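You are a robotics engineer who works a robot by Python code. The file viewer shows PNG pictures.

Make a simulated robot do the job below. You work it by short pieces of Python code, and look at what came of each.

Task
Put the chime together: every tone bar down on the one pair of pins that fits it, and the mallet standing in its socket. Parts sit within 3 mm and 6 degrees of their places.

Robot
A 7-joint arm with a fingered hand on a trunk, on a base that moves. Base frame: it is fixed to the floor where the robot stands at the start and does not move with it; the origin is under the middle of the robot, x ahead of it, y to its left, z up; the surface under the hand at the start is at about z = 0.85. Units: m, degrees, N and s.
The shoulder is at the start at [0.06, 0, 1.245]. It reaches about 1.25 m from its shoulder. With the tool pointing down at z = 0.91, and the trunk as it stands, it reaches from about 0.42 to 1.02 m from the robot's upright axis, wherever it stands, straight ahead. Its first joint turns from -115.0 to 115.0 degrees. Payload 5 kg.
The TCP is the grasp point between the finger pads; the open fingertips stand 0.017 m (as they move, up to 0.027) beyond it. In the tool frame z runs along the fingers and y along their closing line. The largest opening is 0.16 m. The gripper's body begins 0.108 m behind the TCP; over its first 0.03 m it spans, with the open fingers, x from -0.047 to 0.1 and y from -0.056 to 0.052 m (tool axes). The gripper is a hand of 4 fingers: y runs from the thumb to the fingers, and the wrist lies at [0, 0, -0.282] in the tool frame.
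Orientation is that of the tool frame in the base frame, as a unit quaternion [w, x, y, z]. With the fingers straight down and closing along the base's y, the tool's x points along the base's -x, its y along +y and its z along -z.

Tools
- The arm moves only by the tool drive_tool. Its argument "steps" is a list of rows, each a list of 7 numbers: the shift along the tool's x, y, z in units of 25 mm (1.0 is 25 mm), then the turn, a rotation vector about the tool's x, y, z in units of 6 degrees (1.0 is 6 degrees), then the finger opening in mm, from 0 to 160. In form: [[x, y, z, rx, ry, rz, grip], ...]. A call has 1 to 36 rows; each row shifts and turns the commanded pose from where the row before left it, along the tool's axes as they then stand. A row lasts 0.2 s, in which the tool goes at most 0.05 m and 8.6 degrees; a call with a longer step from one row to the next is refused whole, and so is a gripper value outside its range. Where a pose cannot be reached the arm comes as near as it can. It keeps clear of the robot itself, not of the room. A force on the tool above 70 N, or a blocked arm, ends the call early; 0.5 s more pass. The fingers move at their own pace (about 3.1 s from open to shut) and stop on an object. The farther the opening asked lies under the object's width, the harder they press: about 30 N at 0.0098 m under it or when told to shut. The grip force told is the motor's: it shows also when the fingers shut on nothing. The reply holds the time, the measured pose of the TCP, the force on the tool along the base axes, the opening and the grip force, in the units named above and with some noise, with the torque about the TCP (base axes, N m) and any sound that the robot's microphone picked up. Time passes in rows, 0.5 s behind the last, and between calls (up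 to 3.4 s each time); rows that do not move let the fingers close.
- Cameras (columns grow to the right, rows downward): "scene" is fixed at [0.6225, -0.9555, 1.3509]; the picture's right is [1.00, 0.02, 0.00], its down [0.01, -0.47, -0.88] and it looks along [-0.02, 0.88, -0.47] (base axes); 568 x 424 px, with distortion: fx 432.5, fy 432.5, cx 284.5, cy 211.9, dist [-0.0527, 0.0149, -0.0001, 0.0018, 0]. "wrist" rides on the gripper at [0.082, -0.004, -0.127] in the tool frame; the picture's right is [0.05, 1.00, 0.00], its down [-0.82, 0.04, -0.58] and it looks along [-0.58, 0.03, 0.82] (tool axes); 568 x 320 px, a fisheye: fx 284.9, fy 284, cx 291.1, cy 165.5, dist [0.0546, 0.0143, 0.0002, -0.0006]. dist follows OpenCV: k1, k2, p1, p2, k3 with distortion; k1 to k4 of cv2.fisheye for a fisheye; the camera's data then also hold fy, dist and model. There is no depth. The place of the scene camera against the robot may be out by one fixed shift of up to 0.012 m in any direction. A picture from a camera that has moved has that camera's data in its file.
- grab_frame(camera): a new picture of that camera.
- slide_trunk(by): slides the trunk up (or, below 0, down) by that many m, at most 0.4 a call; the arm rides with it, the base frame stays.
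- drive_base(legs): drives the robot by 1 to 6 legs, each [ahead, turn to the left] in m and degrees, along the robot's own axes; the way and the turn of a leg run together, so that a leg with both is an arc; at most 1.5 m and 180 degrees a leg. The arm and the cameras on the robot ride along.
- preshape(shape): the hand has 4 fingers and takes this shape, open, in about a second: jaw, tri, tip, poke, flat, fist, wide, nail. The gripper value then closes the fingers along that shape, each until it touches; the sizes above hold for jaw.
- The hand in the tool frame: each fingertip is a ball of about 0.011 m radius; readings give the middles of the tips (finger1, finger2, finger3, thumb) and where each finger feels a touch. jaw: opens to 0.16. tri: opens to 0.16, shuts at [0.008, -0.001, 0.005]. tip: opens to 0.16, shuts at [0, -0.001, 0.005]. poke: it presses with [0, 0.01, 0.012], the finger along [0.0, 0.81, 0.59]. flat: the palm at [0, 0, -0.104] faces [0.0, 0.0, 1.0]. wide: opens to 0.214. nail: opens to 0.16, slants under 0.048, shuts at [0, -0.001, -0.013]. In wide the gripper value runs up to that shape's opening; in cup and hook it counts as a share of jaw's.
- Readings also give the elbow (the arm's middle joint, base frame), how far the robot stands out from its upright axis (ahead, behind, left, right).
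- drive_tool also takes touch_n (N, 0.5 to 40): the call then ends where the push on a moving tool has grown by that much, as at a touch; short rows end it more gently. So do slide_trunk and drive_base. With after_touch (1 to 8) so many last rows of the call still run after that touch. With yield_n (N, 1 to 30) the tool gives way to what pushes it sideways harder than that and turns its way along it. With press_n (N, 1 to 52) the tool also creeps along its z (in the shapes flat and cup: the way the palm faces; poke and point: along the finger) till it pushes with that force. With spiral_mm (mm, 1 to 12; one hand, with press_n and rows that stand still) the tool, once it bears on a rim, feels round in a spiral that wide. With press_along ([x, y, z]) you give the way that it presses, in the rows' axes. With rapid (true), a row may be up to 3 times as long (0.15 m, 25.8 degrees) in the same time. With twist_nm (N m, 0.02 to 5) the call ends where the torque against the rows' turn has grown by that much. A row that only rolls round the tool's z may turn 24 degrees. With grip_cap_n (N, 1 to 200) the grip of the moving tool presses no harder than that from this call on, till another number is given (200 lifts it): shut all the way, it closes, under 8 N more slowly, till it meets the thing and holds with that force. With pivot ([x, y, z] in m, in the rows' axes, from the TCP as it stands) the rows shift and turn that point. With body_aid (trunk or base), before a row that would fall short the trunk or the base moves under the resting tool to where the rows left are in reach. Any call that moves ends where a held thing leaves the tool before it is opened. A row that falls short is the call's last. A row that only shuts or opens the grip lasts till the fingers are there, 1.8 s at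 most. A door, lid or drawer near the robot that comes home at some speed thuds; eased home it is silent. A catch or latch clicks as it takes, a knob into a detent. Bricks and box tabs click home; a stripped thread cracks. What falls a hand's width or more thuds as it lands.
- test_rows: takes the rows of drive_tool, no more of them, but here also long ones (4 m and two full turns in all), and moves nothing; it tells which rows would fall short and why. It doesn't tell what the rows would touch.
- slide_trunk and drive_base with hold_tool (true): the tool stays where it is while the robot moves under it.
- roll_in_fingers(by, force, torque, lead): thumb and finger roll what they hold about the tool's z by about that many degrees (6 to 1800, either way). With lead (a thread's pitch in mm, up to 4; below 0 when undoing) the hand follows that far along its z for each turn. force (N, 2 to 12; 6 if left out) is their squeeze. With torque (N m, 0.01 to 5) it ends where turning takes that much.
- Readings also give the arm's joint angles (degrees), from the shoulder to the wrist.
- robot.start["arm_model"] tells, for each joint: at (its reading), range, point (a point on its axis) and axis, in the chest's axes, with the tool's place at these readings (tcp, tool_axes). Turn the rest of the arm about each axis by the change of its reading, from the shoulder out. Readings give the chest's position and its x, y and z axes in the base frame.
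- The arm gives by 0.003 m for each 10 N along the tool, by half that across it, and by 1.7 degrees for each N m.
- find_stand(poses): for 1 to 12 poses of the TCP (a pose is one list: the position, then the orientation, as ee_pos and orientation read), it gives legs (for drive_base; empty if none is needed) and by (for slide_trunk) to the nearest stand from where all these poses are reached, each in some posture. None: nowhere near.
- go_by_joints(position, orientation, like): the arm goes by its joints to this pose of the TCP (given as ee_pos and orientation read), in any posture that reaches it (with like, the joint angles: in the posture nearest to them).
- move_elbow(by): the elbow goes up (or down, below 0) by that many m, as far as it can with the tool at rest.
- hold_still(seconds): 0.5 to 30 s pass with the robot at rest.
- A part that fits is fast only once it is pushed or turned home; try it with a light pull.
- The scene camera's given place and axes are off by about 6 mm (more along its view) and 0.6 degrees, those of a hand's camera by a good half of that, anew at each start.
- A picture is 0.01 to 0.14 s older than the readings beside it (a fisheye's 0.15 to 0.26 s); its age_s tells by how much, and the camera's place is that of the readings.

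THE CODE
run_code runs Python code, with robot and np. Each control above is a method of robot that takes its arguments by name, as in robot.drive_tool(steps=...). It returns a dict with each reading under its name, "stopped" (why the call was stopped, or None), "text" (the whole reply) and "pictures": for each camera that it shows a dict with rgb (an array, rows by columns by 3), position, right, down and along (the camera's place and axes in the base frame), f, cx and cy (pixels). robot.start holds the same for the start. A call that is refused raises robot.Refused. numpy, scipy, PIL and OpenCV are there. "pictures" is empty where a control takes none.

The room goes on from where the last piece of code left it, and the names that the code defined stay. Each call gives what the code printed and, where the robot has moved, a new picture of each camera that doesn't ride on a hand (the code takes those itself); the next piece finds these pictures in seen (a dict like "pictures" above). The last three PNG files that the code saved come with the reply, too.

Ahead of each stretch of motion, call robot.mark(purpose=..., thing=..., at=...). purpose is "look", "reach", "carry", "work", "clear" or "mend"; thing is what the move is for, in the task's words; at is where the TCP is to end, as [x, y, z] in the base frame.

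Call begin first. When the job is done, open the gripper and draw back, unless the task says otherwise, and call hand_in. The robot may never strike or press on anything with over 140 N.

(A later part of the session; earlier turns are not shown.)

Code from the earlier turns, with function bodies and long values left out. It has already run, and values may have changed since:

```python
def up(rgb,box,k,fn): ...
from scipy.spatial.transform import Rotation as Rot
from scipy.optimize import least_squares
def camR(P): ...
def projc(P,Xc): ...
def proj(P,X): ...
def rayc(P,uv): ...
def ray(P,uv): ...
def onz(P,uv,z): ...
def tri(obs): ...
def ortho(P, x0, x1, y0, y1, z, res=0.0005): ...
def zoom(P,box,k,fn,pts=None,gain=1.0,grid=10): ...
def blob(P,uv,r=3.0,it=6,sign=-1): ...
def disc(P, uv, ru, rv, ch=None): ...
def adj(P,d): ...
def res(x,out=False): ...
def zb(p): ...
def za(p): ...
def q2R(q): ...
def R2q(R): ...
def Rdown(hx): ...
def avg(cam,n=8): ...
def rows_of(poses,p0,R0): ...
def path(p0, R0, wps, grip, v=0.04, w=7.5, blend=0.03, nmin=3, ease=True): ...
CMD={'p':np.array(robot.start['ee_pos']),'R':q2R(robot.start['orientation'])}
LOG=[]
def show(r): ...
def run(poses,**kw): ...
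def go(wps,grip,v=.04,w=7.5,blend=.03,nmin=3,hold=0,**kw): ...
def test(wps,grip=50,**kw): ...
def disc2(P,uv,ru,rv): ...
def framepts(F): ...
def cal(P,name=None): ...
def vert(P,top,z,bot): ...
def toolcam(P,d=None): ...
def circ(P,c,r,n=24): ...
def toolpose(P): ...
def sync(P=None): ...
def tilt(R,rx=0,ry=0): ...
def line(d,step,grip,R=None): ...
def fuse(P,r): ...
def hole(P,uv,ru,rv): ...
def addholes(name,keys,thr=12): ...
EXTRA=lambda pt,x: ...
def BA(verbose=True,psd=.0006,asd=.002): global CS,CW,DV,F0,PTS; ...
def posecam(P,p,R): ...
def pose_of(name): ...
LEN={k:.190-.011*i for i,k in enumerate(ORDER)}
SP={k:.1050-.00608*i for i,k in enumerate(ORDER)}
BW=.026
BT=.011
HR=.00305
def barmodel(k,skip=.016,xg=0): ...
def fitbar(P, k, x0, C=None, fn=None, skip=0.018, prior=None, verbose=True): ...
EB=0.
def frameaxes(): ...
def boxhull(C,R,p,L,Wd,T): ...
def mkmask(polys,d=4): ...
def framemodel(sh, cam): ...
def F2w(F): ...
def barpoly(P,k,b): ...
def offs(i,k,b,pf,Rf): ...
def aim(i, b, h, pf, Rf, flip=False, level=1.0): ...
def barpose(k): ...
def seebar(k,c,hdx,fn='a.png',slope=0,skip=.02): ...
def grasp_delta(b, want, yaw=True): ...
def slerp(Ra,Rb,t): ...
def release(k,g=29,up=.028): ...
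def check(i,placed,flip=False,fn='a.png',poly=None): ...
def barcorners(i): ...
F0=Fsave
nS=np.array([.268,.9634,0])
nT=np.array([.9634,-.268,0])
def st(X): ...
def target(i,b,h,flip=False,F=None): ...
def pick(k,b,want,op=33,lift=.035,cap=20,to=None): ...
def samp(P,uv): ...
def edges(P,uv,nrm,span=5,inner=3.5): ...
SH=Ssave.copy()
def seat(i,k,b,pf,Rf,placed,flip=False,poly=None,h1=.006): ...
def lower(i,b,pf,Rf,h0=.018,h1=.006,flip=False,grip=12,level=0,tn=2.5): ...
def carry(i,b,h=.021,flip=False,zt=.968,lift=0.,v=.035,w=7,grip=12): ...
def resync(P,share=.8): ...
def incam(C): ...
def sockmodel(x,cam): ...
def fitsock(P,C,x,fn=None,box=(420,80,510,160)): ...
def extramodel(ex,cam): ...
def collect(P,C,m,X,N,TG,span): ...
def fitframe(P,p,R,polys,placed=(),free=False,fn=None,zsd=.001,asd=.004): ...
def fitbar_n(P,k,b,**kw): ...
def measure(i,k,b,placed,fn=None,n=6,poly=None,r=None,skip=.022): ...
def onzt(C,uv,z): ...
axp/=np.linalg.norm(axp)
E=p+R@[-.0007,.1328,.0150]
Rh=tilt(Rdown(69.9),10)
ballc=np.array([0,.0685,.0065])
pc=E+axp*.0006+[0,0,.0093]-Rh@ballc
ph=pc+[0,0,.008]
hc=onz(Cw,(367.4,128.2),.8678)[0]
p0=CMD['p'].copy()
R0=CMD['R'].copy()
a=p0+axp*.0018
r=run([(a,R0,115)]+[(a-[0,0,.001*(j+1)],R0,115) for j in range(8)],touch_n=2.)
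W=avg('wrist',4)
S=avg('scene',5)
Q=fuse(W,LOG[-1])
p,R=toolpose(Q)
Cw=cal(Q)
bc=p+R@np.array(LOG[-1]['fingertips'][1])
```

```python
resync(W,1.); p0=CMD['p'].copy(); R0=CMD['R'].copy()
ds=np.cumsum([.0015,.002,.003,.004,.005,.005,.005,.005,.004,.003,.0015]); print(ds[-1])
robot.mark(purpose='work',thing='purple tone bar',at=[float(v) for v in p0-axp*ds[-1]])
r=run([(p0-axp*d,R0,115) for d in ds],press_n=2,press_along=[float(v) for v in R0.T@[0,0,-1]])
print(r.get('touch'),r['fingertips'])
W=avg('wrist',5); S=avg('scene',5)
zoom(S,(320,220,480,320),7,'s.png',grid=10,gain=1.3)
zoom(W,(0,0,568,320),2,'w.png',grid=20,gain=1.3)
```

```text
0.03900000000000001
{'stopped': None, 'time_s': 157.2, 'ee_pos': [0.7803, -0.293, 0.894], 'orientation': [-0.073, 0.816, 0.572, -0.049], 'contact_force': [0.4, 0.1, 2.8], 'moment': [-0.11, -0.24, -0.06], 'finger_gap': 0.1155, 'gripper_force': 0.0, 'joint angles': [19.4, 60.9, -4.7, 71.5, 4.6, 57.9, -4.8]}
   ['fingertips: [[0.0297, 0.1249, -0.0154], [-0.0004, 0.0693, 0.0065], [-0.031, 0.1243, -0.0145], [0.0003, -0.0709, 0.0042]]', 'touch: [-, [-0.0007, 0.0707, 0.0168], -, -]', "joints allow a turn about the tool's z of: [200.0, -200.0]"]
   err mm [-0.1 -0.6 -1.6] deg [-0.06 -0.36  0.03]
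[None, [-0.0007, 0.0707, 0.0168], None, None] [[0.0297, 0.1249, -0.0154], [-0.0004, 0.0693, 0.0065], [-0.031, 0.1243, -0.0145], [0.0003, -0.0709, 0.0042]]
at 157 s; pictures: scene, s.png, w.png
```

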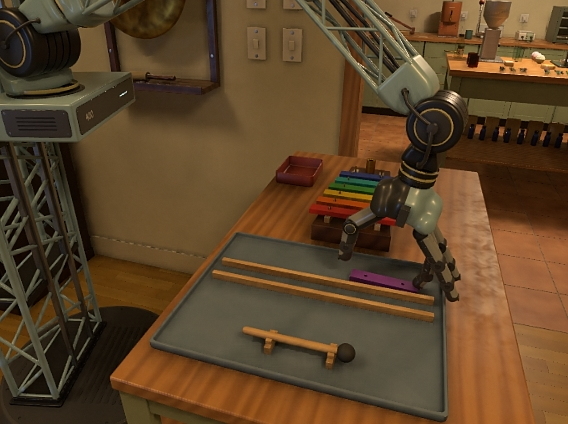

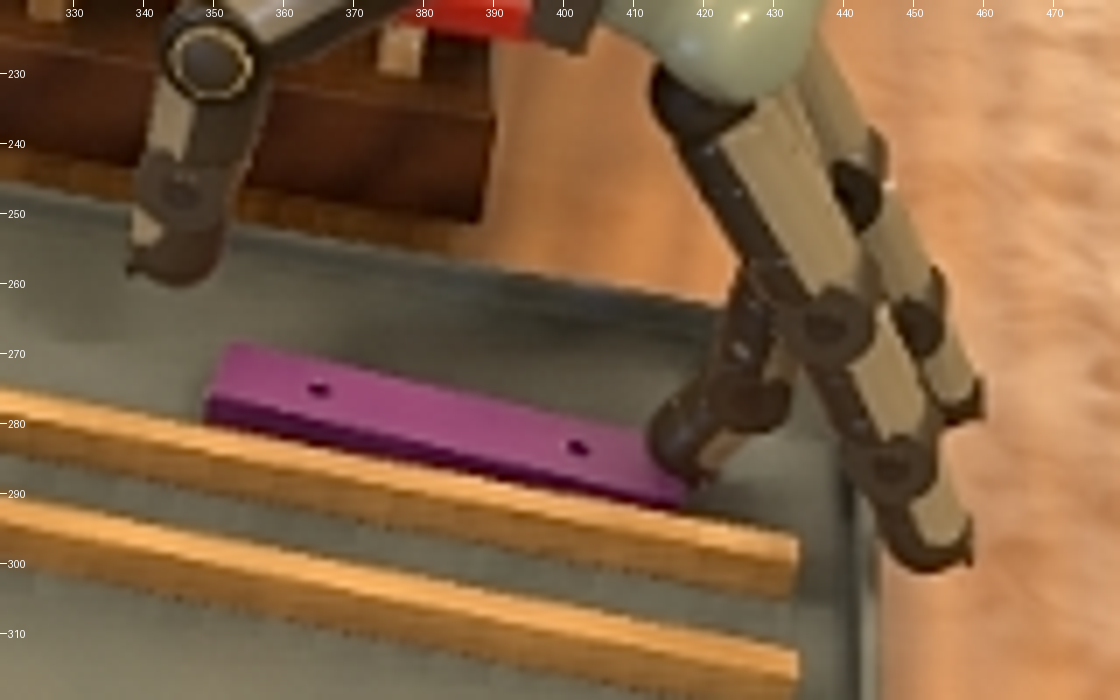

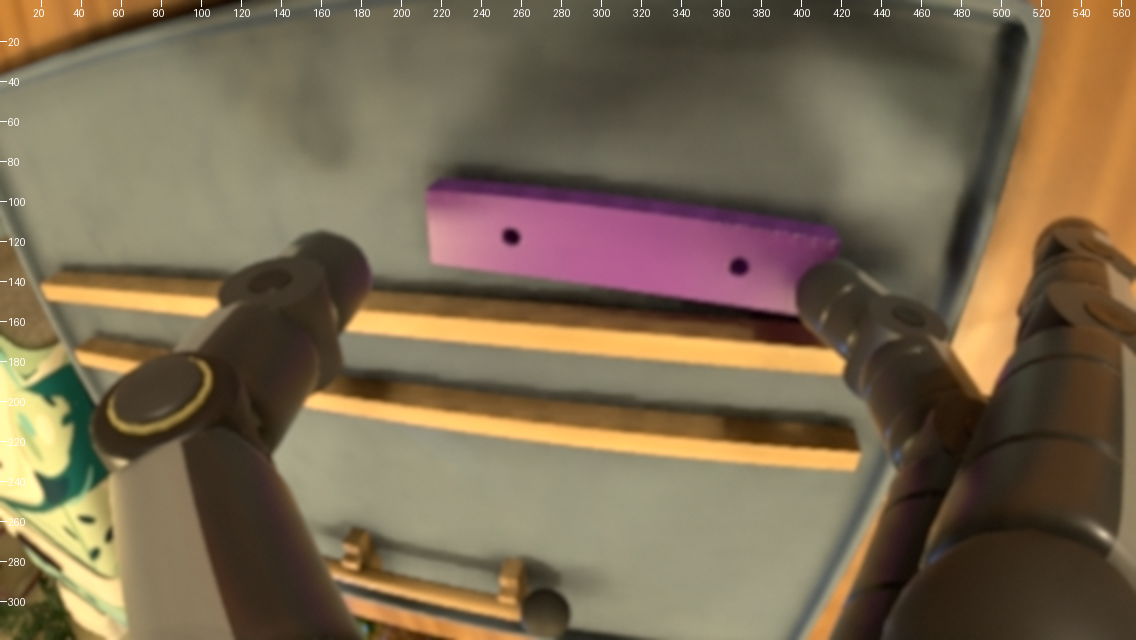

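```python
print(EB,HR)
def barmodel2(k,ends=False,m=.014):
    L=LEN[k]; X=[];N=[];T=[]
    for x in np.arange(-L/2+m,L/2-m+1e-6,.003):
        X.append([x,BW/2,0]); N.append([0,1,0]); T.append(0)      # far top silhouette
        X.append([x,-BW/2,BT]); N.append([0,-1,0]); T.append(1)   # facing bottom silhouette
        X.append([x,-BW/2,0]); N.append([0,-1,0]); T.append(4)    # facing top edge
    for s in (-1,1):
        for a in np.arange(16)*np.pi/8:
            X.append([s*SP[k]/2+HR*np.cos(a),HR*np.sin(a),0]); N.append([-np.cos(a),-np.sin(a),0]); T.append(2 if s>0 else 3)
    return np.array(X,float),np.array(N,float),np.array(T)
EB2=np.zeros(3); 
def fitbar2(P,k,x0,C=None,fn=None,prior=None,bsd=.3,box=(160,50,440,190)):
    C=toolcam(P) if C is None else C; X,N,T=barmodel2(k); B0=Rot.from_rotvec(x0[3:6]).as_matrix(); x=np.r_[x0[:3],0,0,0,0,0,EB2].astype(float)
    def Wd(x,X): return X@(B0@Rot.from_rotvec(x[3:6]).as_matrix()).T+x[:3]
    for it,span in enumerate((3.5,2.5,2,2)):
        uv=proj(C,Wd(x,X)); n=proj(C,Wd(x,X+N*1e-4))-uv; tg=proj(C,Wd(x,X+np.cross(N,[0,0,1])*1e-4))-uv; tg/=np.linalg.norm(tg,axis=1)[:,None]
        nn=np.c_[tg[:,1],-tg[:,0]]; nn*=np.sign((nn*n).sum(1))[:,None]
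        o,s_=edges(P,uv,nn,span); ok=np.isfinite(o)&(s_>4)
        tgt=uv+nn*np.nan_to_num(o)[:,None]
        def f(x):
            e=((proj(C,Wd(x,X))-tgt)*nn).sum(1)+np.array([x[8],x[9],x[6],x[7],x[10]])[T]
            pr=np.r_[x[:3]-x0[:3],x[3:6]]/(np.array([.01,.01,.003,.15,.03,.1]) if prior is None else prior)
            return np.r_[e[ok]/np.array([.3,.3,.15,.15,.3])[T][ok],pr,x[6:8]/.5,(x[8:11]-EB2)/bsd]
        s=least_squares(f,x,x_scale=[.001]*3+[.01]*3+[1]*5,loss='cauchy',f_scale=1.5); x=s.x
    e=s.fun[:ok.sum()]*np.array([.3,.3,.15,.15,.3])[T][ok]; Bn=B0@Rot.from_rotvec(x[3:6]).as_matrix()
    print(k,'pos mm',(x[:3]*1e3).round(2),'d rot',np.degrees(x[3:6]).round(2),'long axis',Bn[:,0].round(4),'cross axis',Bn[:,1].round(4),'bias',x[6:].round(2),[(int((T[ok]==t).sum()),round(float(np.sqrt(np.mean(e[T[ok]==t]**2))),2)) if (T[ok]==t).any() else None for t in range(5)])
    if fn: zoom(P,box,4,fn,pts=proj(C,Wd(x,X))[ok],grid=20,gain=1.2)
    return np.r_[x[:3],Rot.from_matrix(Bn).as_rotvec()],x[8:11]
Q=fuse(W,LOG[-1]); p,R=toolpose(Q); Cw=cal(Q)
h0=onz(Cw,(255.3,117.7),.8678)[0]; h1=onz(Cw,(369,132.7),.8678)[0]; print(st(np.array([h0,h1])),np.linalg.norm(h1-h0))
c=(h0+h1)/2; axn=(h1-h0)/np.linalg.norm(h1-h0); hd=np.degrees(np.arctan2(axn[1],axn[0])); print(hd)
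b0=np.r_[R.T@(c-p),Rot.from_matrix(R.T@Rdown(hd)).as_rotvec()]
bb,bias=fitbar2(W,'purple',b0,fn='a.png',prior=np.array([.01,.01,.001,.004,.004,.1]),bsd=2); W_drag=W
```

```text
0.0 0.00305
[[ 57.1448 801.6205 867.8   ]
 [ 52.0177 869.3629 867.8   ]] 0.0679373917067205
-19.87380110704923
purple pos mm [-0.74 10.83 26.7 ] d rot [-0.03  0.1  -0.03] long axis [ 0.0017  0.9838 -0.179 ] cross axis [-1.      0.001  -0.0044] bias [-0.07 -0.05 -0.2  -0.51 -0.2 ] [(33, 0.11), (33, 0.15), (16, 0.14), (16, 0.07), (33, 0.22)]
at 157 s; pictures: a.png
```

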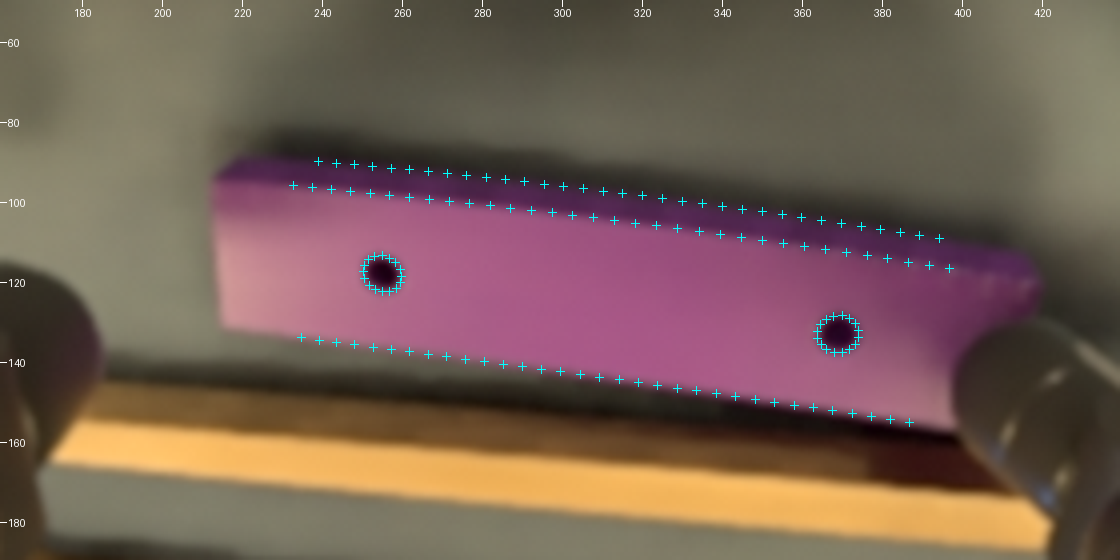

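```python
EB2=bias.copy()
resync(W,1.); p0=CMD['p'].copy(); R0=CMD['R'].copy()
cb=p+R@bb[:3]; lx=R@Rot.from_rotvec(bb[3:6]).as_matrix()[:,0]; hd=np.degrees(np.arctan2(lx[1],lx[0])); axp=np.array([np.cos(np.radians(hd)),np.sin(np.radians(hd)),0]); print(cb,hd)
Rg=tilt(Rdown(hd+90),-.9)
pg=cb+axp*.0013; pg[2]=.8735
robot.mark(purpose='reach',thing='purple tone bar',at=[float(v) for v in pg])
g=134
ps=[(p0+[0,0,.002]+axp*.002,R0,g),(p0+[0,0,.002]+axp*.005,slerp(R0,Rg,.1),g)]
ps+=path(ps[-1][0],ps[-1][1],[(pg+[0,0,.015],Rg),(pg+[0,0,.008],Rg)],g,v=.008,w=4,blend=.004)
ps+=[ps[-1]]*2
r=run(ps)
W=avg('wrist',5); Q=fuse(W,LOG[-1]); p,R=toolpose(Q)
b0=np.r_[R.T@(cb-p),Rot.from_matrix(R.T@Rdown(hd)).as_rotvec()]
bb,_=fitbar2(W,'purple',b0,fn='a.png',prior=np.array([.01,.01,.002,.01,.01,.1]),bsd=.2,box=(120,60,480,200))
print(p,(p+R@bb[:3]))
S=avg('scene',3); zoom(S,(320,220,480,320),7,'s.png',grid=10,gain=1.3)
```

```text
[ 0.785  -0.2949  0.867 ] -19.83910324789226
{'stopped': None, 'time_s': 159.2, 'ee_pos': [0.786, -0.2952, 0.8811], 'orientation': [0.003, 0.819, 0.574, 0.0], 'contact_force': [-0.3, 0.0, -0.1], 'moment': [-0.03, -0.01, -0.01], 'finger_gap': 0.134, 'gripper_force': 0.1, 'joint angles': [19.3, 57.4, -4.4, 81.0, 5.1, 41.5, -5.6]}
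   ['mean force: [0.12, -0.26, 0.01]', 'fingertips: [[0.0297, 0.1249, -0.0154], [0.0001, 0.0776, 0.0051], [-0.031, 0.1243, -0.0145], [-0.0005, -0.0796, 0.0047]]', "joints allow a turn about the tool's z of: [210.0, -200.0]"]
   err mm [-0.2  0.2 -0.4] deg [ 0.02  0.65 -0.11]
purple pos mm [ 0.69 -0.76 13.33] d rot [-0.25  0.38 -0.12] long axis [ 0.0039  1.     -0.0031] cross axis [-1.      0.0039 -0.0011] bias [-0.04 -0.01 -0.29 -0.48 -0.16] [(33, 0.1), (33, 0.14), (16, 0.14), (16, 0.12), (33, 0.31)]
[ 0.7851 -0.2954  0.8819] [ 0.7846 -0.2945  0.8685]
at 159 s; pictures: scene, a.png, s.png
```

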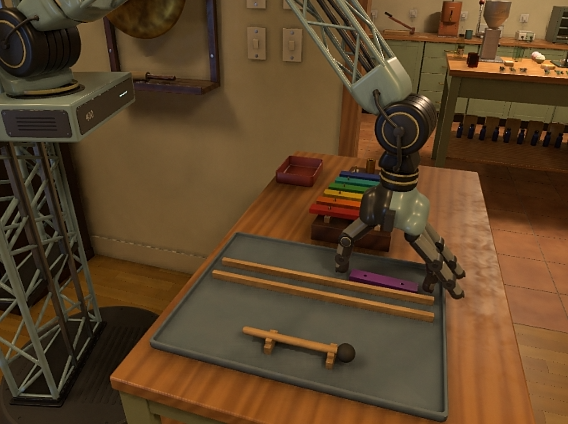

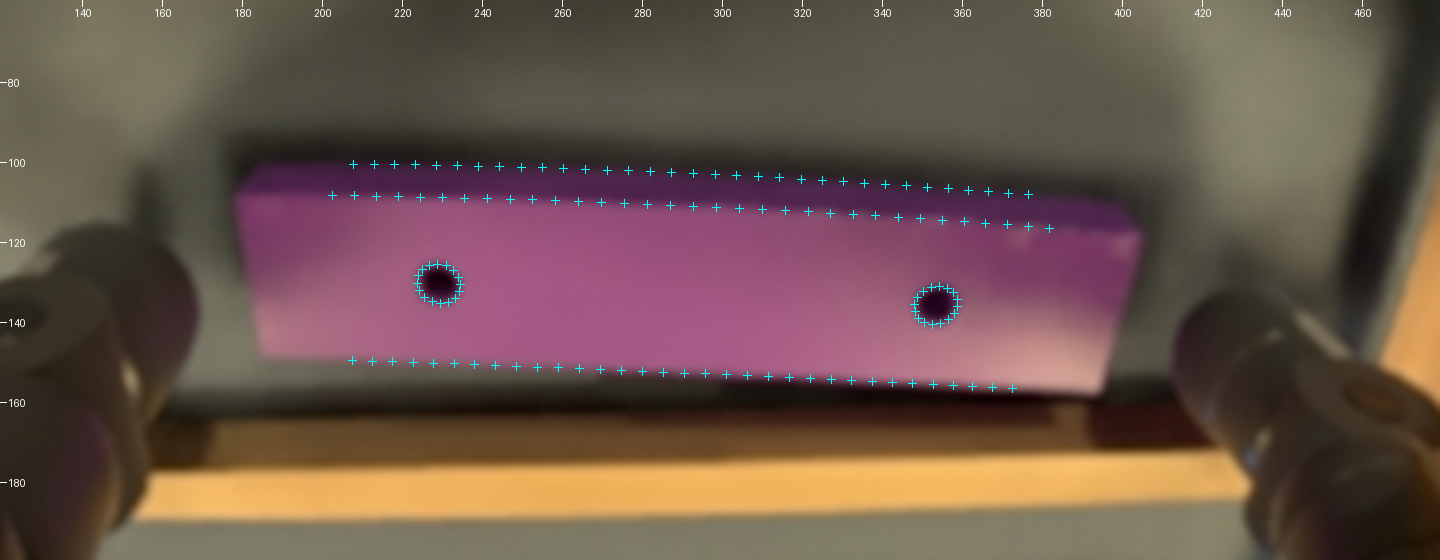

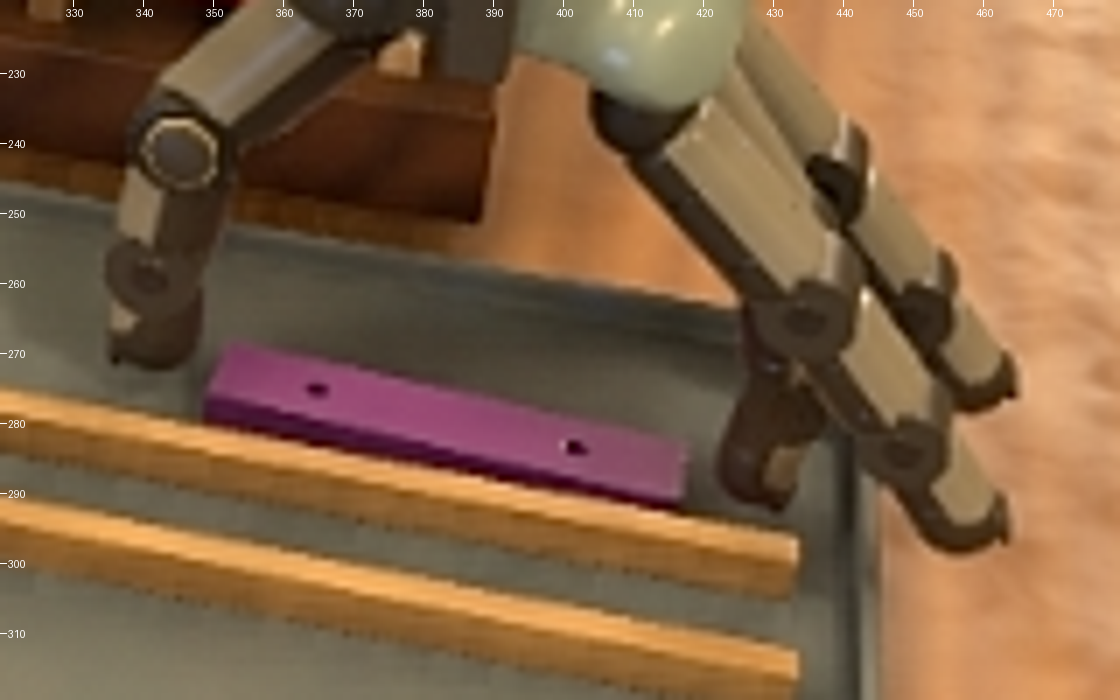

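```python
p0=CMD['p']+R[:,0]*.0008; R0=CMD['R'].copy()
robot.mark(purpose='reach',thing='purple tone bar',at=[float(v) for v in p0-[0,0,.007]])
r=run([(p0-[0,0,d],R0,134) for d in (.002,.004,.0055,.007,.008,.009,.010,.011)],touch_n=2.5)
print(r.get('touch'))
W=avg('wrist',3); b0=bb.copy(); b0[2]-=.007; b0[0]-=.0008
bb,_=fitbar2(W,'purple',b0,prior=np.array([.01,.01,.002,.01,.01,.1]),bsd=.2)
```

```text
{'stopped': "stopped in row 7: the force on the tool changed by as much as was asked; the commanded pose now lies on the row's line, as far along as the tool got", 'time_s': 161.1, 'ee_pos': [0.7867, -0.2946, 0.8725], 'orientation': [0.003, 0.819, 0.574, 0.0], 'contact_force': [-0.2, -0.8, 0.6], 'moment': [0.02, 0.04, 0.0], 'finger_gap': 0.1341, 'gripper_force': 0.0, 'joint angles': [19.3, 58.1, -4.3, 80.7, 5.1, 41.2, -5.5]}
   ['fingertips: [[0.0297, 0.1249, -0.0154], [0.0001, 0.0776, 0.0051], [-0.031, 0.1243, -0.0145], [-0.0005, -0.0796, 0.0047]]', 'touch: [-, -, -, [0.0041, -0.085, 0.0164]]', "joints allow a turn about the tool's z of: [210.0, -210.0]", "stopped in row 7: the force on the tool changed by as much as was asked; the commanded pose now lies on the row's line, as far along as the tool got"]
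   err mm [0.2 0.  2. ] deg [ 0.02  0.65 -0.11]
[None, None, None, [0.0041, -0.085, 0.0164]]
purple pos mm [-0.73 -1.18  5.55] d rot [-0.34  0.22 -0.16] long axis [ 0.0068  1.     -0.007 ] cross axis [-1.      0.0068 -0.0071] bias [-0.09  0.01 -0.39 -0.42 -0.13] [(33, 0.12), (33, 0.15), (16, 0.15), (16, 0.12), (33, 0.33)]
at 161 s; pictures: scene
```

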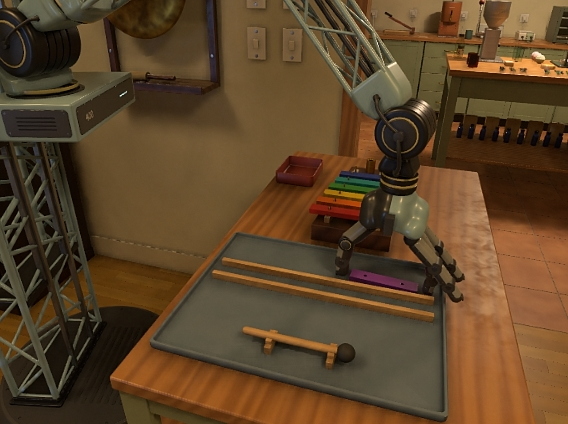

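```python
p0=CMD['p'].copy(); R0=CMD['R'].copy()
r=run([(p0,R0,110)]*2,grip_cap_n=14,press_n=2.5)
print(r.get('touch'))
W=avg('wrist',4)
bb,_=fitbar2(W,'purple',bb,fn='a.png',prior=np.array([.01,.01,.002,.05,.02,.1]),bsd=.1,box=(120,60,480,200))
S=avg('scene',3); zoom(S,(320,220,480,320),7,'s.png',grid=10,gain=1.3)
```

```text
{'stopped': None, 'time_s': 162.6, 'ee_pos': [0.7864, -0.2957, 0.8741], 'orientation': [0.005, 0.819, 0.574, 0.0], 'contact_force': [0.2, 0.3, 3.8], 'moment': [-0.03, -0.07, 0.0], 'finger_gap': 0.1172, 'gripper_force': 13.9, 'joint angles': [19.3, 58.0, -4.3, 80.8, 5.2, 40.9, -5.5]}
   ['mean force: [0.89, -0.04, 3.36]', 'fingertips: [[0.0302, 0.108, -0.0026], [-0.0002, 0.068, 0.0057], [-0.0299, 0.1067, -0.002], [0.0, -0.073, 0.0052]]', 'touch: [-, [0.0005, 0.0611, 0.009], -, [-0.001, -0.0638, 0.0057]]', "joints allow a turn about the tool's z of: [210.0, -210.0]"]
   err mm [-0.3 -1.1  1.6] deg [-0.19 -0.13 -0.  ]
[None, [0.0005, 0.0611, 0.009], None, [-0.001, -0.0638, 0.0057]]
purple pos mm [-0.7  -1.88  6.52] d rot [-0.01 -0.07 -0.01] long axis [ 0.0069  1.     -0.0057] cross axis [-0.9999  0.0069 -0.0073] bias [-0.03  0.05 -0.23 -0.5  -0.2 ] [(33, 0.14), (33, 0.19), (16, 0.11), (16, 0.11), (33, 0.25)]
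at 163 s; pictures: scene, a.png, s.png
```

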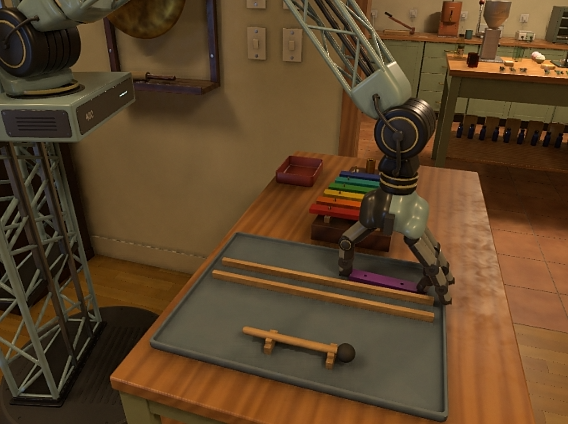

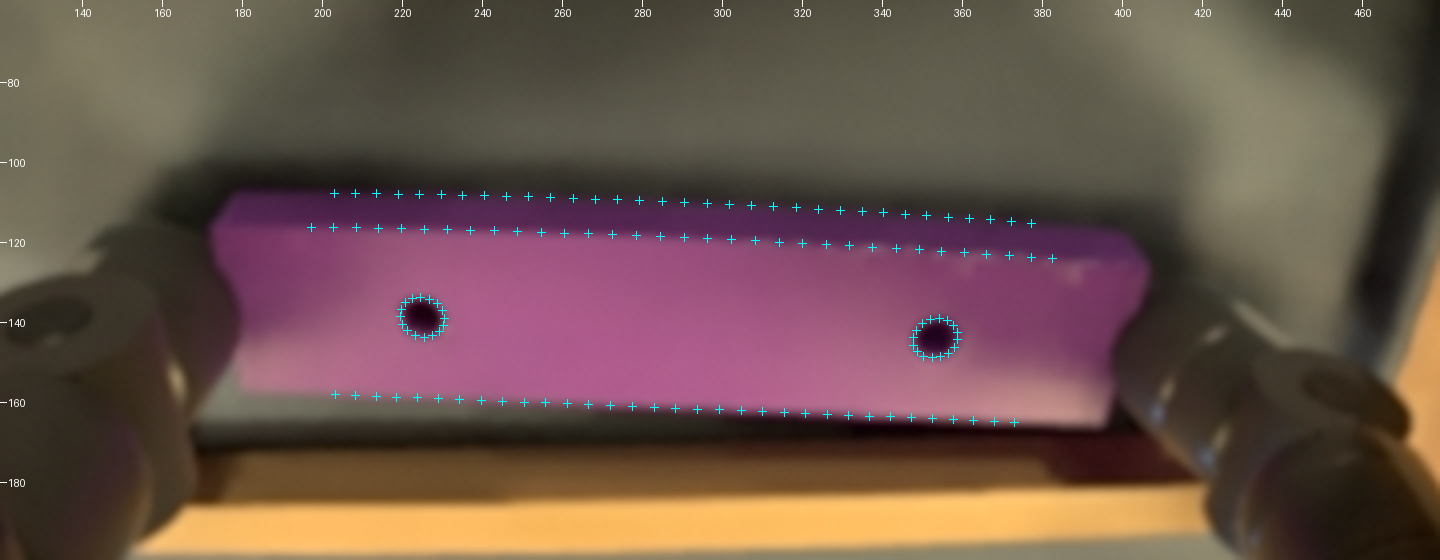

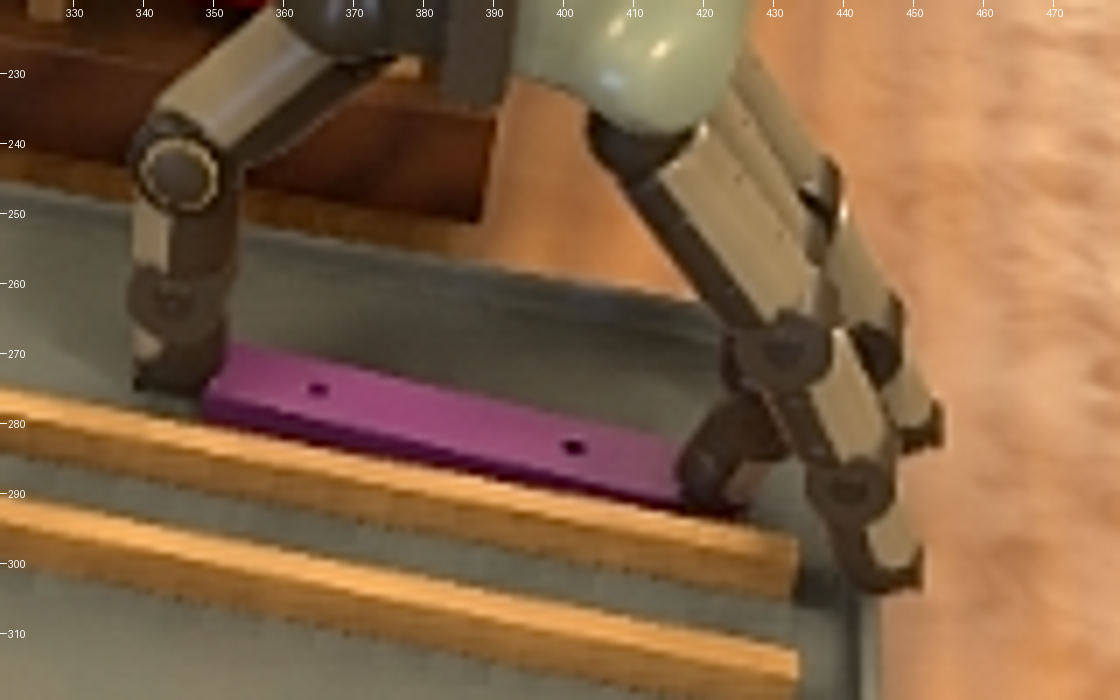

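```python
p0=CMD['p'].copy(); R0=CMD['R'].copy()
RF,pF=F2w(F0); print(pF+RF@[0,6*SH[0],0])
robot.mark(purpose='carry',thing='purple tone bar',at=[float(v) for v in pF+RF@[0,6*SH[0],.018]])
r=run([(p0+[0,0,d],R0,110) for d in (.002,.006,.013,.021,.030,.038,.043)])
print(r.get('touch'))
W=avg('wrist',4)
bb,_=fitbar2(W,'purple',bb,fn='a.png',prior=np.array([.01,.01,.003,.15,.02,.1]),bsd=.1,box=(120,60,480,200))
S=avg('scene',3); zoom(S,(320,200,480,320),7,'s.png',grid=10,gain=1.3)
```

```text
[0.8125 0.1161 0.9079]
{'stopped': None, 'time_s': 164.4, 'ee_pos': [0.7865, -0.2949, 0.915], 'orientation': [0.004, 0.819, 0.574, 0.002], 'contact_force': [0.7, -0.5, -0.1], 'moment': [0.0, -0.05, 0.04], 'finger_gap': 0.113, 'gripper_force': 9.5, 'joint angles': [19.3, 54.5, -4.4, 81.8, 5.0, 43.3, -5.5]}
   ['fingertips: [[0.0311, 0.0939, 0.0046], [-0.0002, 0.0578, 0.0069], [-0.0296, 0.0956, 0.0037], [-0.0004, -0.0677, 0.0044]]', 'touch: [-, [-0.0005, 0.0494, 0.0081], -, [0.0003, -0.0734, 0.0183]]', "joints allow a turn about the tool's z of: [210.0, -200.0]"]
   err mm [ 0.1  0.8 -2.1] deg [ 0.23 -0.12  0.  ]
[None, [-0.0005, 0.0494, 0.0081], None, [0.0003, -0.0734, 0.0183]]
purple pos mm [-0.49 -3.4   7.47] d rot [ -2.85 -11.8    3.51] long axis [-0.0606  0.9786  0.1967] cross axis [-0.9968 -0.0492 -0.0625] bias [-3.12 -0.   -0.2  -0.51 -0.2 ] [(29, 0.51), (18, 1.03), (4, 0.17), None, (15, 1.06)]
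at 164 s; pictures: scene, a.png, s.png
```

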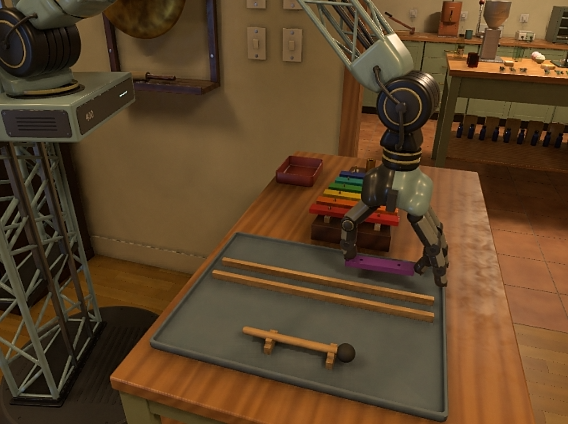

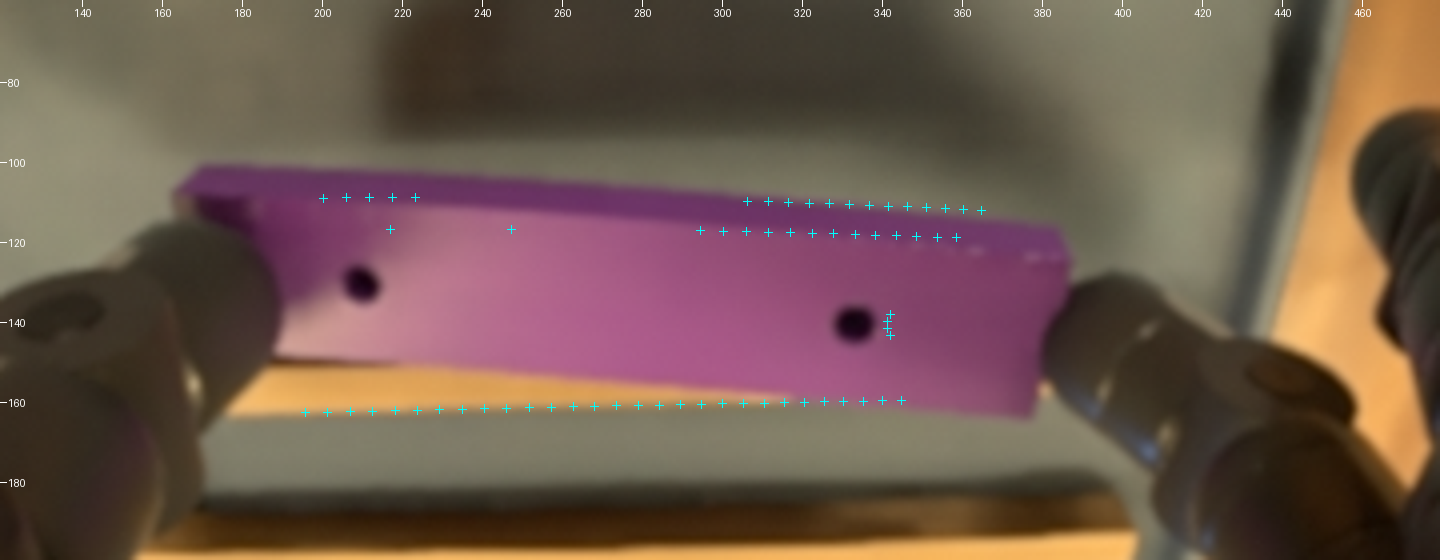

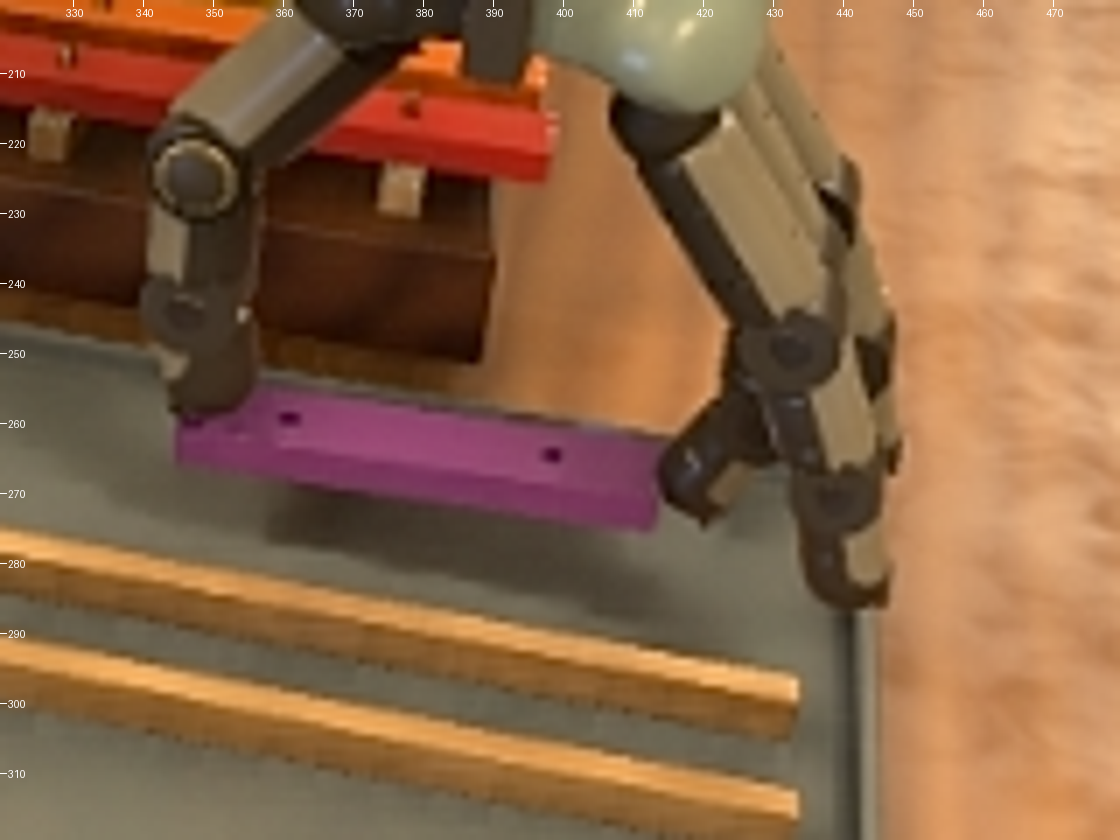

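```python
C=toolcam(W)
def holes2pose(C,uv0,uv1,k,z1):
    H1=onzt(C,uv1,z1)[0]; d=ray(C,uv0)[0]; o=C['position']-H1; bq=d@o; t=-bq+np.array([1,-1])*np.sqrt(bq*bq-(o@o-SP[k]**2)); return H1,[C['position']+d*tt for tt in t]
H1,H0s=holes2pose(C,(209.7,130.3),(333,140.4),'purple',.010); print(H1,H0s)
H0=H0s[0]; ex=(H1-H0)/np.linalg.norm(H1-H0); ez=np.array([0,0,1.]); ez-=ex*(ez@ex); ez/=np.linalg.norm(ez)
b0=np.r_[(H0+H1)/2,Rot.from_matrix(np.c_[ex,np.cross(ez,ex),ez]).as_rotvec()]
bb,_=fitbar2(W,'purple',b0,fn='a.png',prior=np.array([.01,.01,.003,.15,.05,.1]),bsd=.1,box=(120,60,480,200))
Bn=Rot.from_rotvec(bb[3:]).as_matrix()
for nm,X in [('thumb c',r['fingertips'][3]),('thumb touch',r['touch'][3]),('f2 c',r['fingertips'][1]),('f2 touch',r['touch'][1])]:
    print(nm,((np.array(X)-bb[:3])@Bn*1e3).round(1))
S=avg('scene',8); zoom(S,(335,240,435,285),12,'s.png',grid=10,gain=1.6)
```

```text
[-0.0009  0.0217  0.01  ] [array([-0.0005, -0.0466,  0.0149]), array([ 0.0196, -0.0355, -0.0216])]
purple pos mm [ -0.79 -12.45  12.13] d rot [-0.24  1.05 -0.67] long axis [ 0.0055  0.9959 -0.09  ] cross axis [-1.      0.0051 -0.005 ] bias [ 0.04  0.01 -0.23 -0.3  -0.21] [(31, 0.79), (33, 0.13), (16, 0.14), (16, 0.21), (31, 0.28)]
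thumb c [-54.3  -0.6 -12.7]
thumb touch [-61.3  -1.4   0.7]
f2 c [70.4 -0.2  1.1]
f2 touch [62.   0.   1.5]
at 164 s; pictures: a.png, s.png
```

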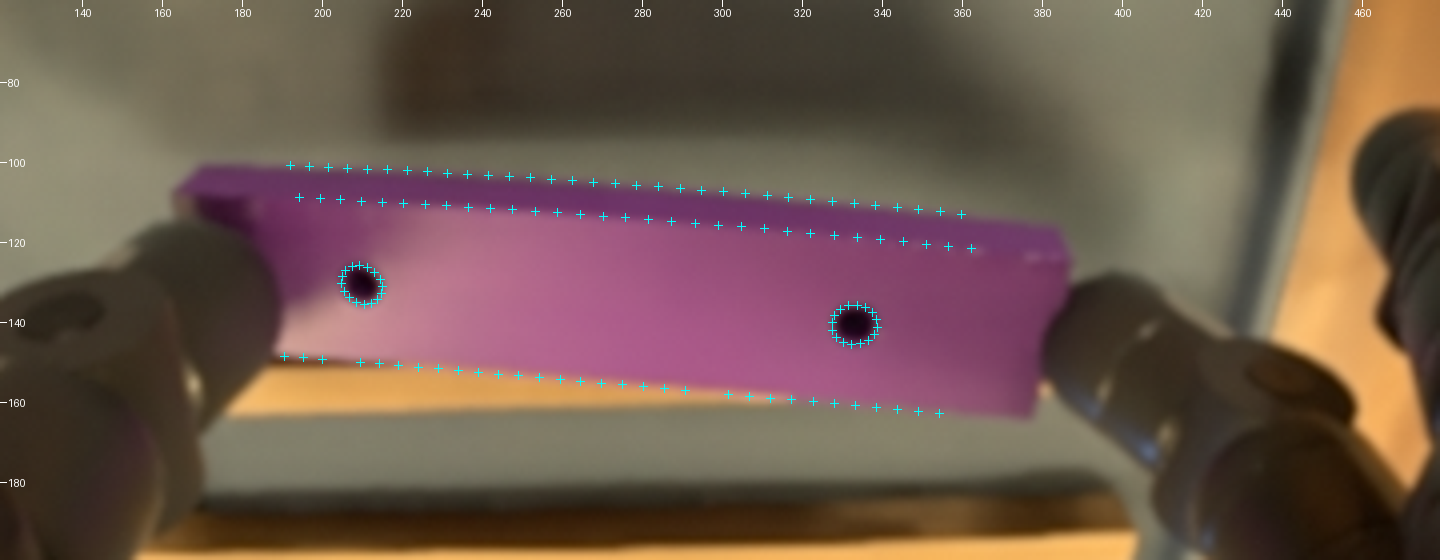

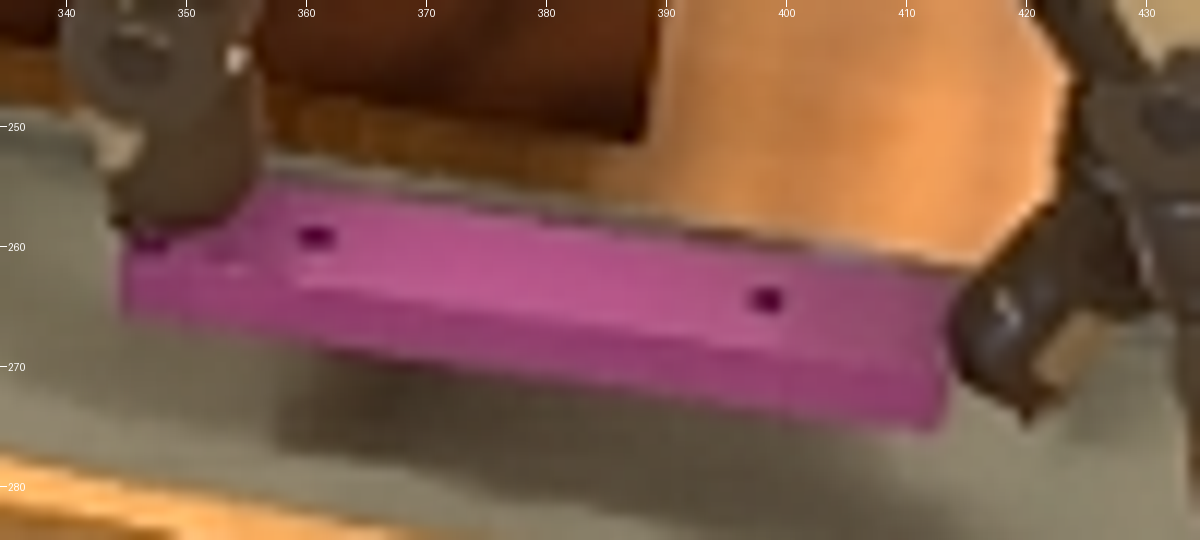

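```python
Q=fuse(W,LOG[-1]); p,R=toolpose(Q); resync(W,1.)
print(nS,nT,st(p+R@bb[:3]))
def fromst(s,t,z): return nS*(s/1e3-.1277)+nT*t/1e3+np.array([0,0,z/1e3])
hT=np.degrees(np.arctan2(nT[1],nT[0])); print(hT)
Bn=Rot.from_rotvec(bb[3:]).as_matrix()
RB=Rdown(hT-45); Rt=RB@Bn.T; ct=fromst(0,815,870.7+11); pt=ct-Rt@bb[:3]
print(pt,CMD['p'])
robot.mark(purpose='mend',thing='purple tone bar',at=[float(v) for v in pt])
a=pt+[0,0,.013]
r=go([(a,Rt),(pt+[0,0,.006],Rt)],108,v=.012,w=5,blend=.006,hold=1)
print(r.get('touch'))
W=avg('wrist',3)
bb,_=fitbar2(W,'purple',bb,fn='a.png',prior=np.array([.01,.01,.003,.15,.05,.1]),bsd=.1,box=(120,30,480,230))
Q=fuse(W,LOG[-1]); p,R=toolpose(Q); print(st(p+R@bb[:3]),R@Rot.from_rotvec(bb[3:]).as_matrix())
```

```text
[0.268  0.9634 0.    ] [ 0.9634 -0.268   0.    ] [[ 54.4742 823.6947 903.5795]]
-15.54558019775958
[ 0.7582 -0.3529  0.8927] [ 0.7858 -0.2948  0.9158]
{'stopped': None, 'time_s': 166.9, 'ee_pos': [0.7581, -0.3532, 0.8985], 'orientation': [-0.043, 0.967, 0.251, -0.009], 'contact_force': [0.1, -0.4, -1.1], 'moment': [0.0, 0.02, -0.04], 'finger_gap': 0.1117, 'gripper_force': 11.4, 'joint angles': [20.9, 58.5, -11.6, 77.0, 16.7, 50.3, 22.3]}
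   ['fingertips: [[0.0307, 0.0948, 0.0044], [-0.0002, 0.0578, 0.0069], [-0.0296, 0.0956, 0.0037], [-0.0004, -0.0677, 0.0044]]', 'touch: [-, [-0.0004, 0.0484, 0.007], -, [0.0001, -0.0734, 0.0182]]', "joints allow a turn about the tool's z of: [170.0, -240.0]"]
   err mm [-0.1 -0.3 -0.2] deg [-0.13 -0.05 -0.05]
[None, [-0.0004, 0.0484, 0.007], None, [0.0001, -0.0734, 0.0182]]
purple pos mm [ -0.72 -12.17  11.8 ] d rot [ 0.65 -0.11  0.09] long axis [ 0.0039  0.9961 -0.0881] cross axis [-1.      0.0045  0.0064] bias [ 0.02 -0.25 -0.21 -0.33 -0.14] [(33, 0.23), (32, 0.54), (16, 0.1), (16, 0.11), (33, 0.35)]
[[ -0.3077 815.5465 888.2313]] [[ 0.49   -0.8717  0.0092]
 [-0.8717 -0.4899  0.0056]
 [-0.0004 -0.0108 -0.9999]]
at 167 s; pictures: scene, a.png
```

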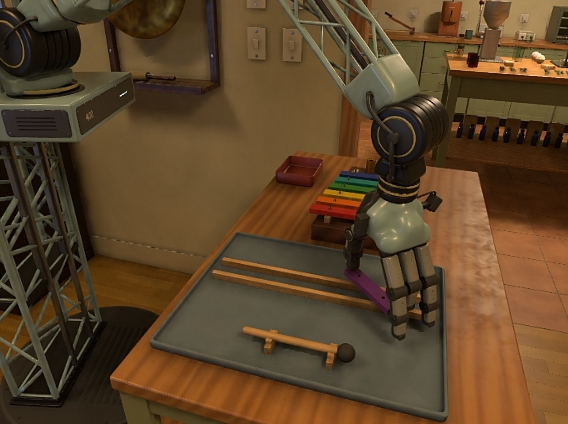

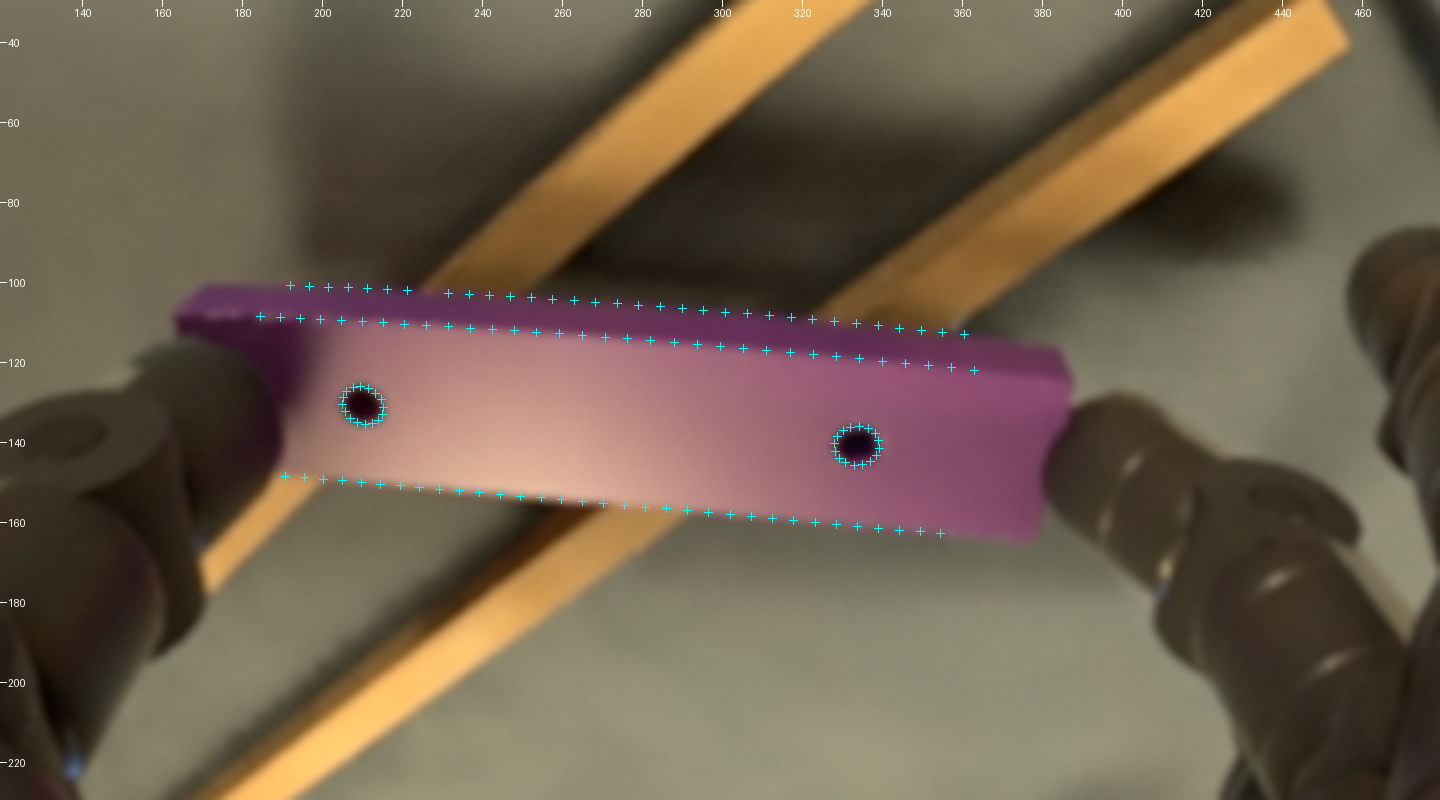

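```python
p0=CMD['p'].copy(); R0=CMD['R'].copy()
r=run([(p0-[0,0,d],R0,108) for d in (.002,.004,.005,.006,.007,.008)],touch_n=1.5)
W=avg('wrist',3)
bb,_=fitbar2(W,'purple',bb,prior=np.array([.01,.01,.003,.15,.05,.1]),bsd=.1)
Q=fuse(W,LOG[-1]); p,R=toolpose(Q); print(st(p+R@bb[:3]),R@Rot.from_rotvec(bb[3:]).as_matrix()); print(r.get('touch'))
```

```text
{'stopped': "stopped in row 6: the force on the tool changed by as much as was asked; the commanded pose now lies on the row's line, as far along as the tool got", 'time_s': 168.7, 'ee_pos': [0.7584, -0.3535, 0.8916], 'orientation': [-0.043, 0.967, 0.251, -0.01], 'contact_force': [-0.6, 0.6, 0.9], 'moment': [-0.02, 0.0, -0.02], 'finger_gap': 0.1116, 'gripper_force': 11.4, 'joint angles': [20.9, 59.0, -11.5, 76.8, 16.7, 50.0, 22.2]}
   ['fingertips: [[0.0307, 0.0948, 0.0044], [0.0001, 0.0569, 0.0077], [-0.0296, 0.0956, 0.0037], [-0.0004, -0.0677, 0.0044]]', 'touch: [-, [0.0001, 0.0493, 0.0065], -, [-0.0001, -0.0735, 0.0182]]', "joints allow a turn about the tool's z of: [170.0, -240.0]", "stopped in row 6: the force on the tool changed by as much as was asked; the commanded pose now lies on the row's line, as far along as the tool got"]
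   err mm [ 0.2 -0.6  0.9] deg [-0.16  0.07 -0.04]
purple pos mm [ -0.89 -12.62  12.  ] d rot [-0.38  0.21  0.1 ] long axis [ 0.0021  0.9958 -0.0917] cross axis [-1.      0.0021 -0.0001] bias [-0.02 -0.15 -0.22 -0.29 -0.08] [(31, 0.22), (33, 0.22), (16, 0.11), (16, 0.1), (33, 0.28)]
[[ -0.4968 815.1562 881.5122]] [[ 0.4884 -0.8726  0.0039]
 [-0.8726 -0.4884 -0.0014]
 [ 0.0032 -0.0028 -1.    ]]
[None, [0.0001, 0.0493, 0.0065], None, [-0.0001, -0.0735, 0.0182]]
at 169 s; pictures: scene
```

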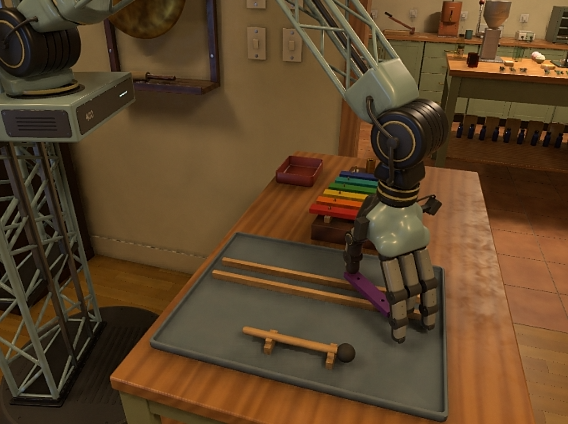

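```python
resync(W,1.); p0=CMD['p'].copy(); R0=CMD['R'].copy()
cb=p+R@bb[:3]; lx=R@Rot.from_rotvec(bb[3:6]).as_matrix()[:,0]; hd=np.degrees(np.arctan2(lx[1],lx[0])); axp=np.array([np.cos(np.radians(hd)),np.sin(np.radians(hd)),0])
Rg=tilt(Rdown(hd+90),-.3); pg=cb-Rg@np.array([-.0002,-.001,.0015]); print(p0,pg)
robot.mark(purpose='mend',thing='purple tone bar',at=[float(v) for v in pg])
g=134; a=pg.copy(); a[2]=p0[2]
ps=[(p0,R0,g)]+path(p0,R0,[(a+axp*.001,R0),(pg,Rg)],g,v=.007,w=3,blend=.003)
ps+=[ps[-1]]*2
r=run(ps); print(r.get('touch'))
W=avg('wrist',4); Q=fuse(W,LOG[-1]); p,R=toolpose(Q)
b0=np.r_[R.T@(cb-p),Rot.from_matrix(R.T@Rdown(hd)).as_rotvec()]
bb,_=fitbar2(W,'purple',b0,fn='a.png',prior=np.array([.01,.01,.002,.01,.01,.1]),bsd=.2,box=(120,60,480,220))
```

```text
[ 0.7584 -0.3535  0.8923] [ 0.7517 -0.3427  0.883 ]
{'stopped': None, 'time_s': 171.6, 'ee_pos': [0.7521, -0.3413, 0.8822], 'orientation': [0.001, 0.968, 0.251, 0.0], 'contact_force': [0.0, -0.2, -0.9], 'moment': [0.03, -0.02, -0.01], 'finger_gap': 0.1353, 'gripper_force': 0.1, 'joint angles': [17.9, 57.0, -13.0, 83.2, 16.2, 41.5, 23.6]}
   ['mean force: [0.08, 0.15, 0.14]', 'fingertips: [[0.0298, 0.1249, -0.015], [-0.0006, 0.0761, 0.0061], [-0.0299, 0.1239, -0.0148], [0.0002, -0.0786, 0.0043]]', "joints allow a turn about the tool's z of: [180.0, -240.0]"]
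   err mm [ 0.4  1.4 -0.8] deg [ 0.15  0.12 -0.17]
None
purple pos mm [-0.89 -0.6   1.67] d rot [-0.08  0.1   0.07] long axis [ 0.002  1.    -0.   ] cross axis [-1.     0.002 -0.001] bias [ 0.1  -0.44 -0.26 -0.38 -0.13] [(33, 0.28), (32, 0.16), (16, 0.19), (16, 0.06), (33, 0.12)]
at 172 s; pictures: scene, a.png
```

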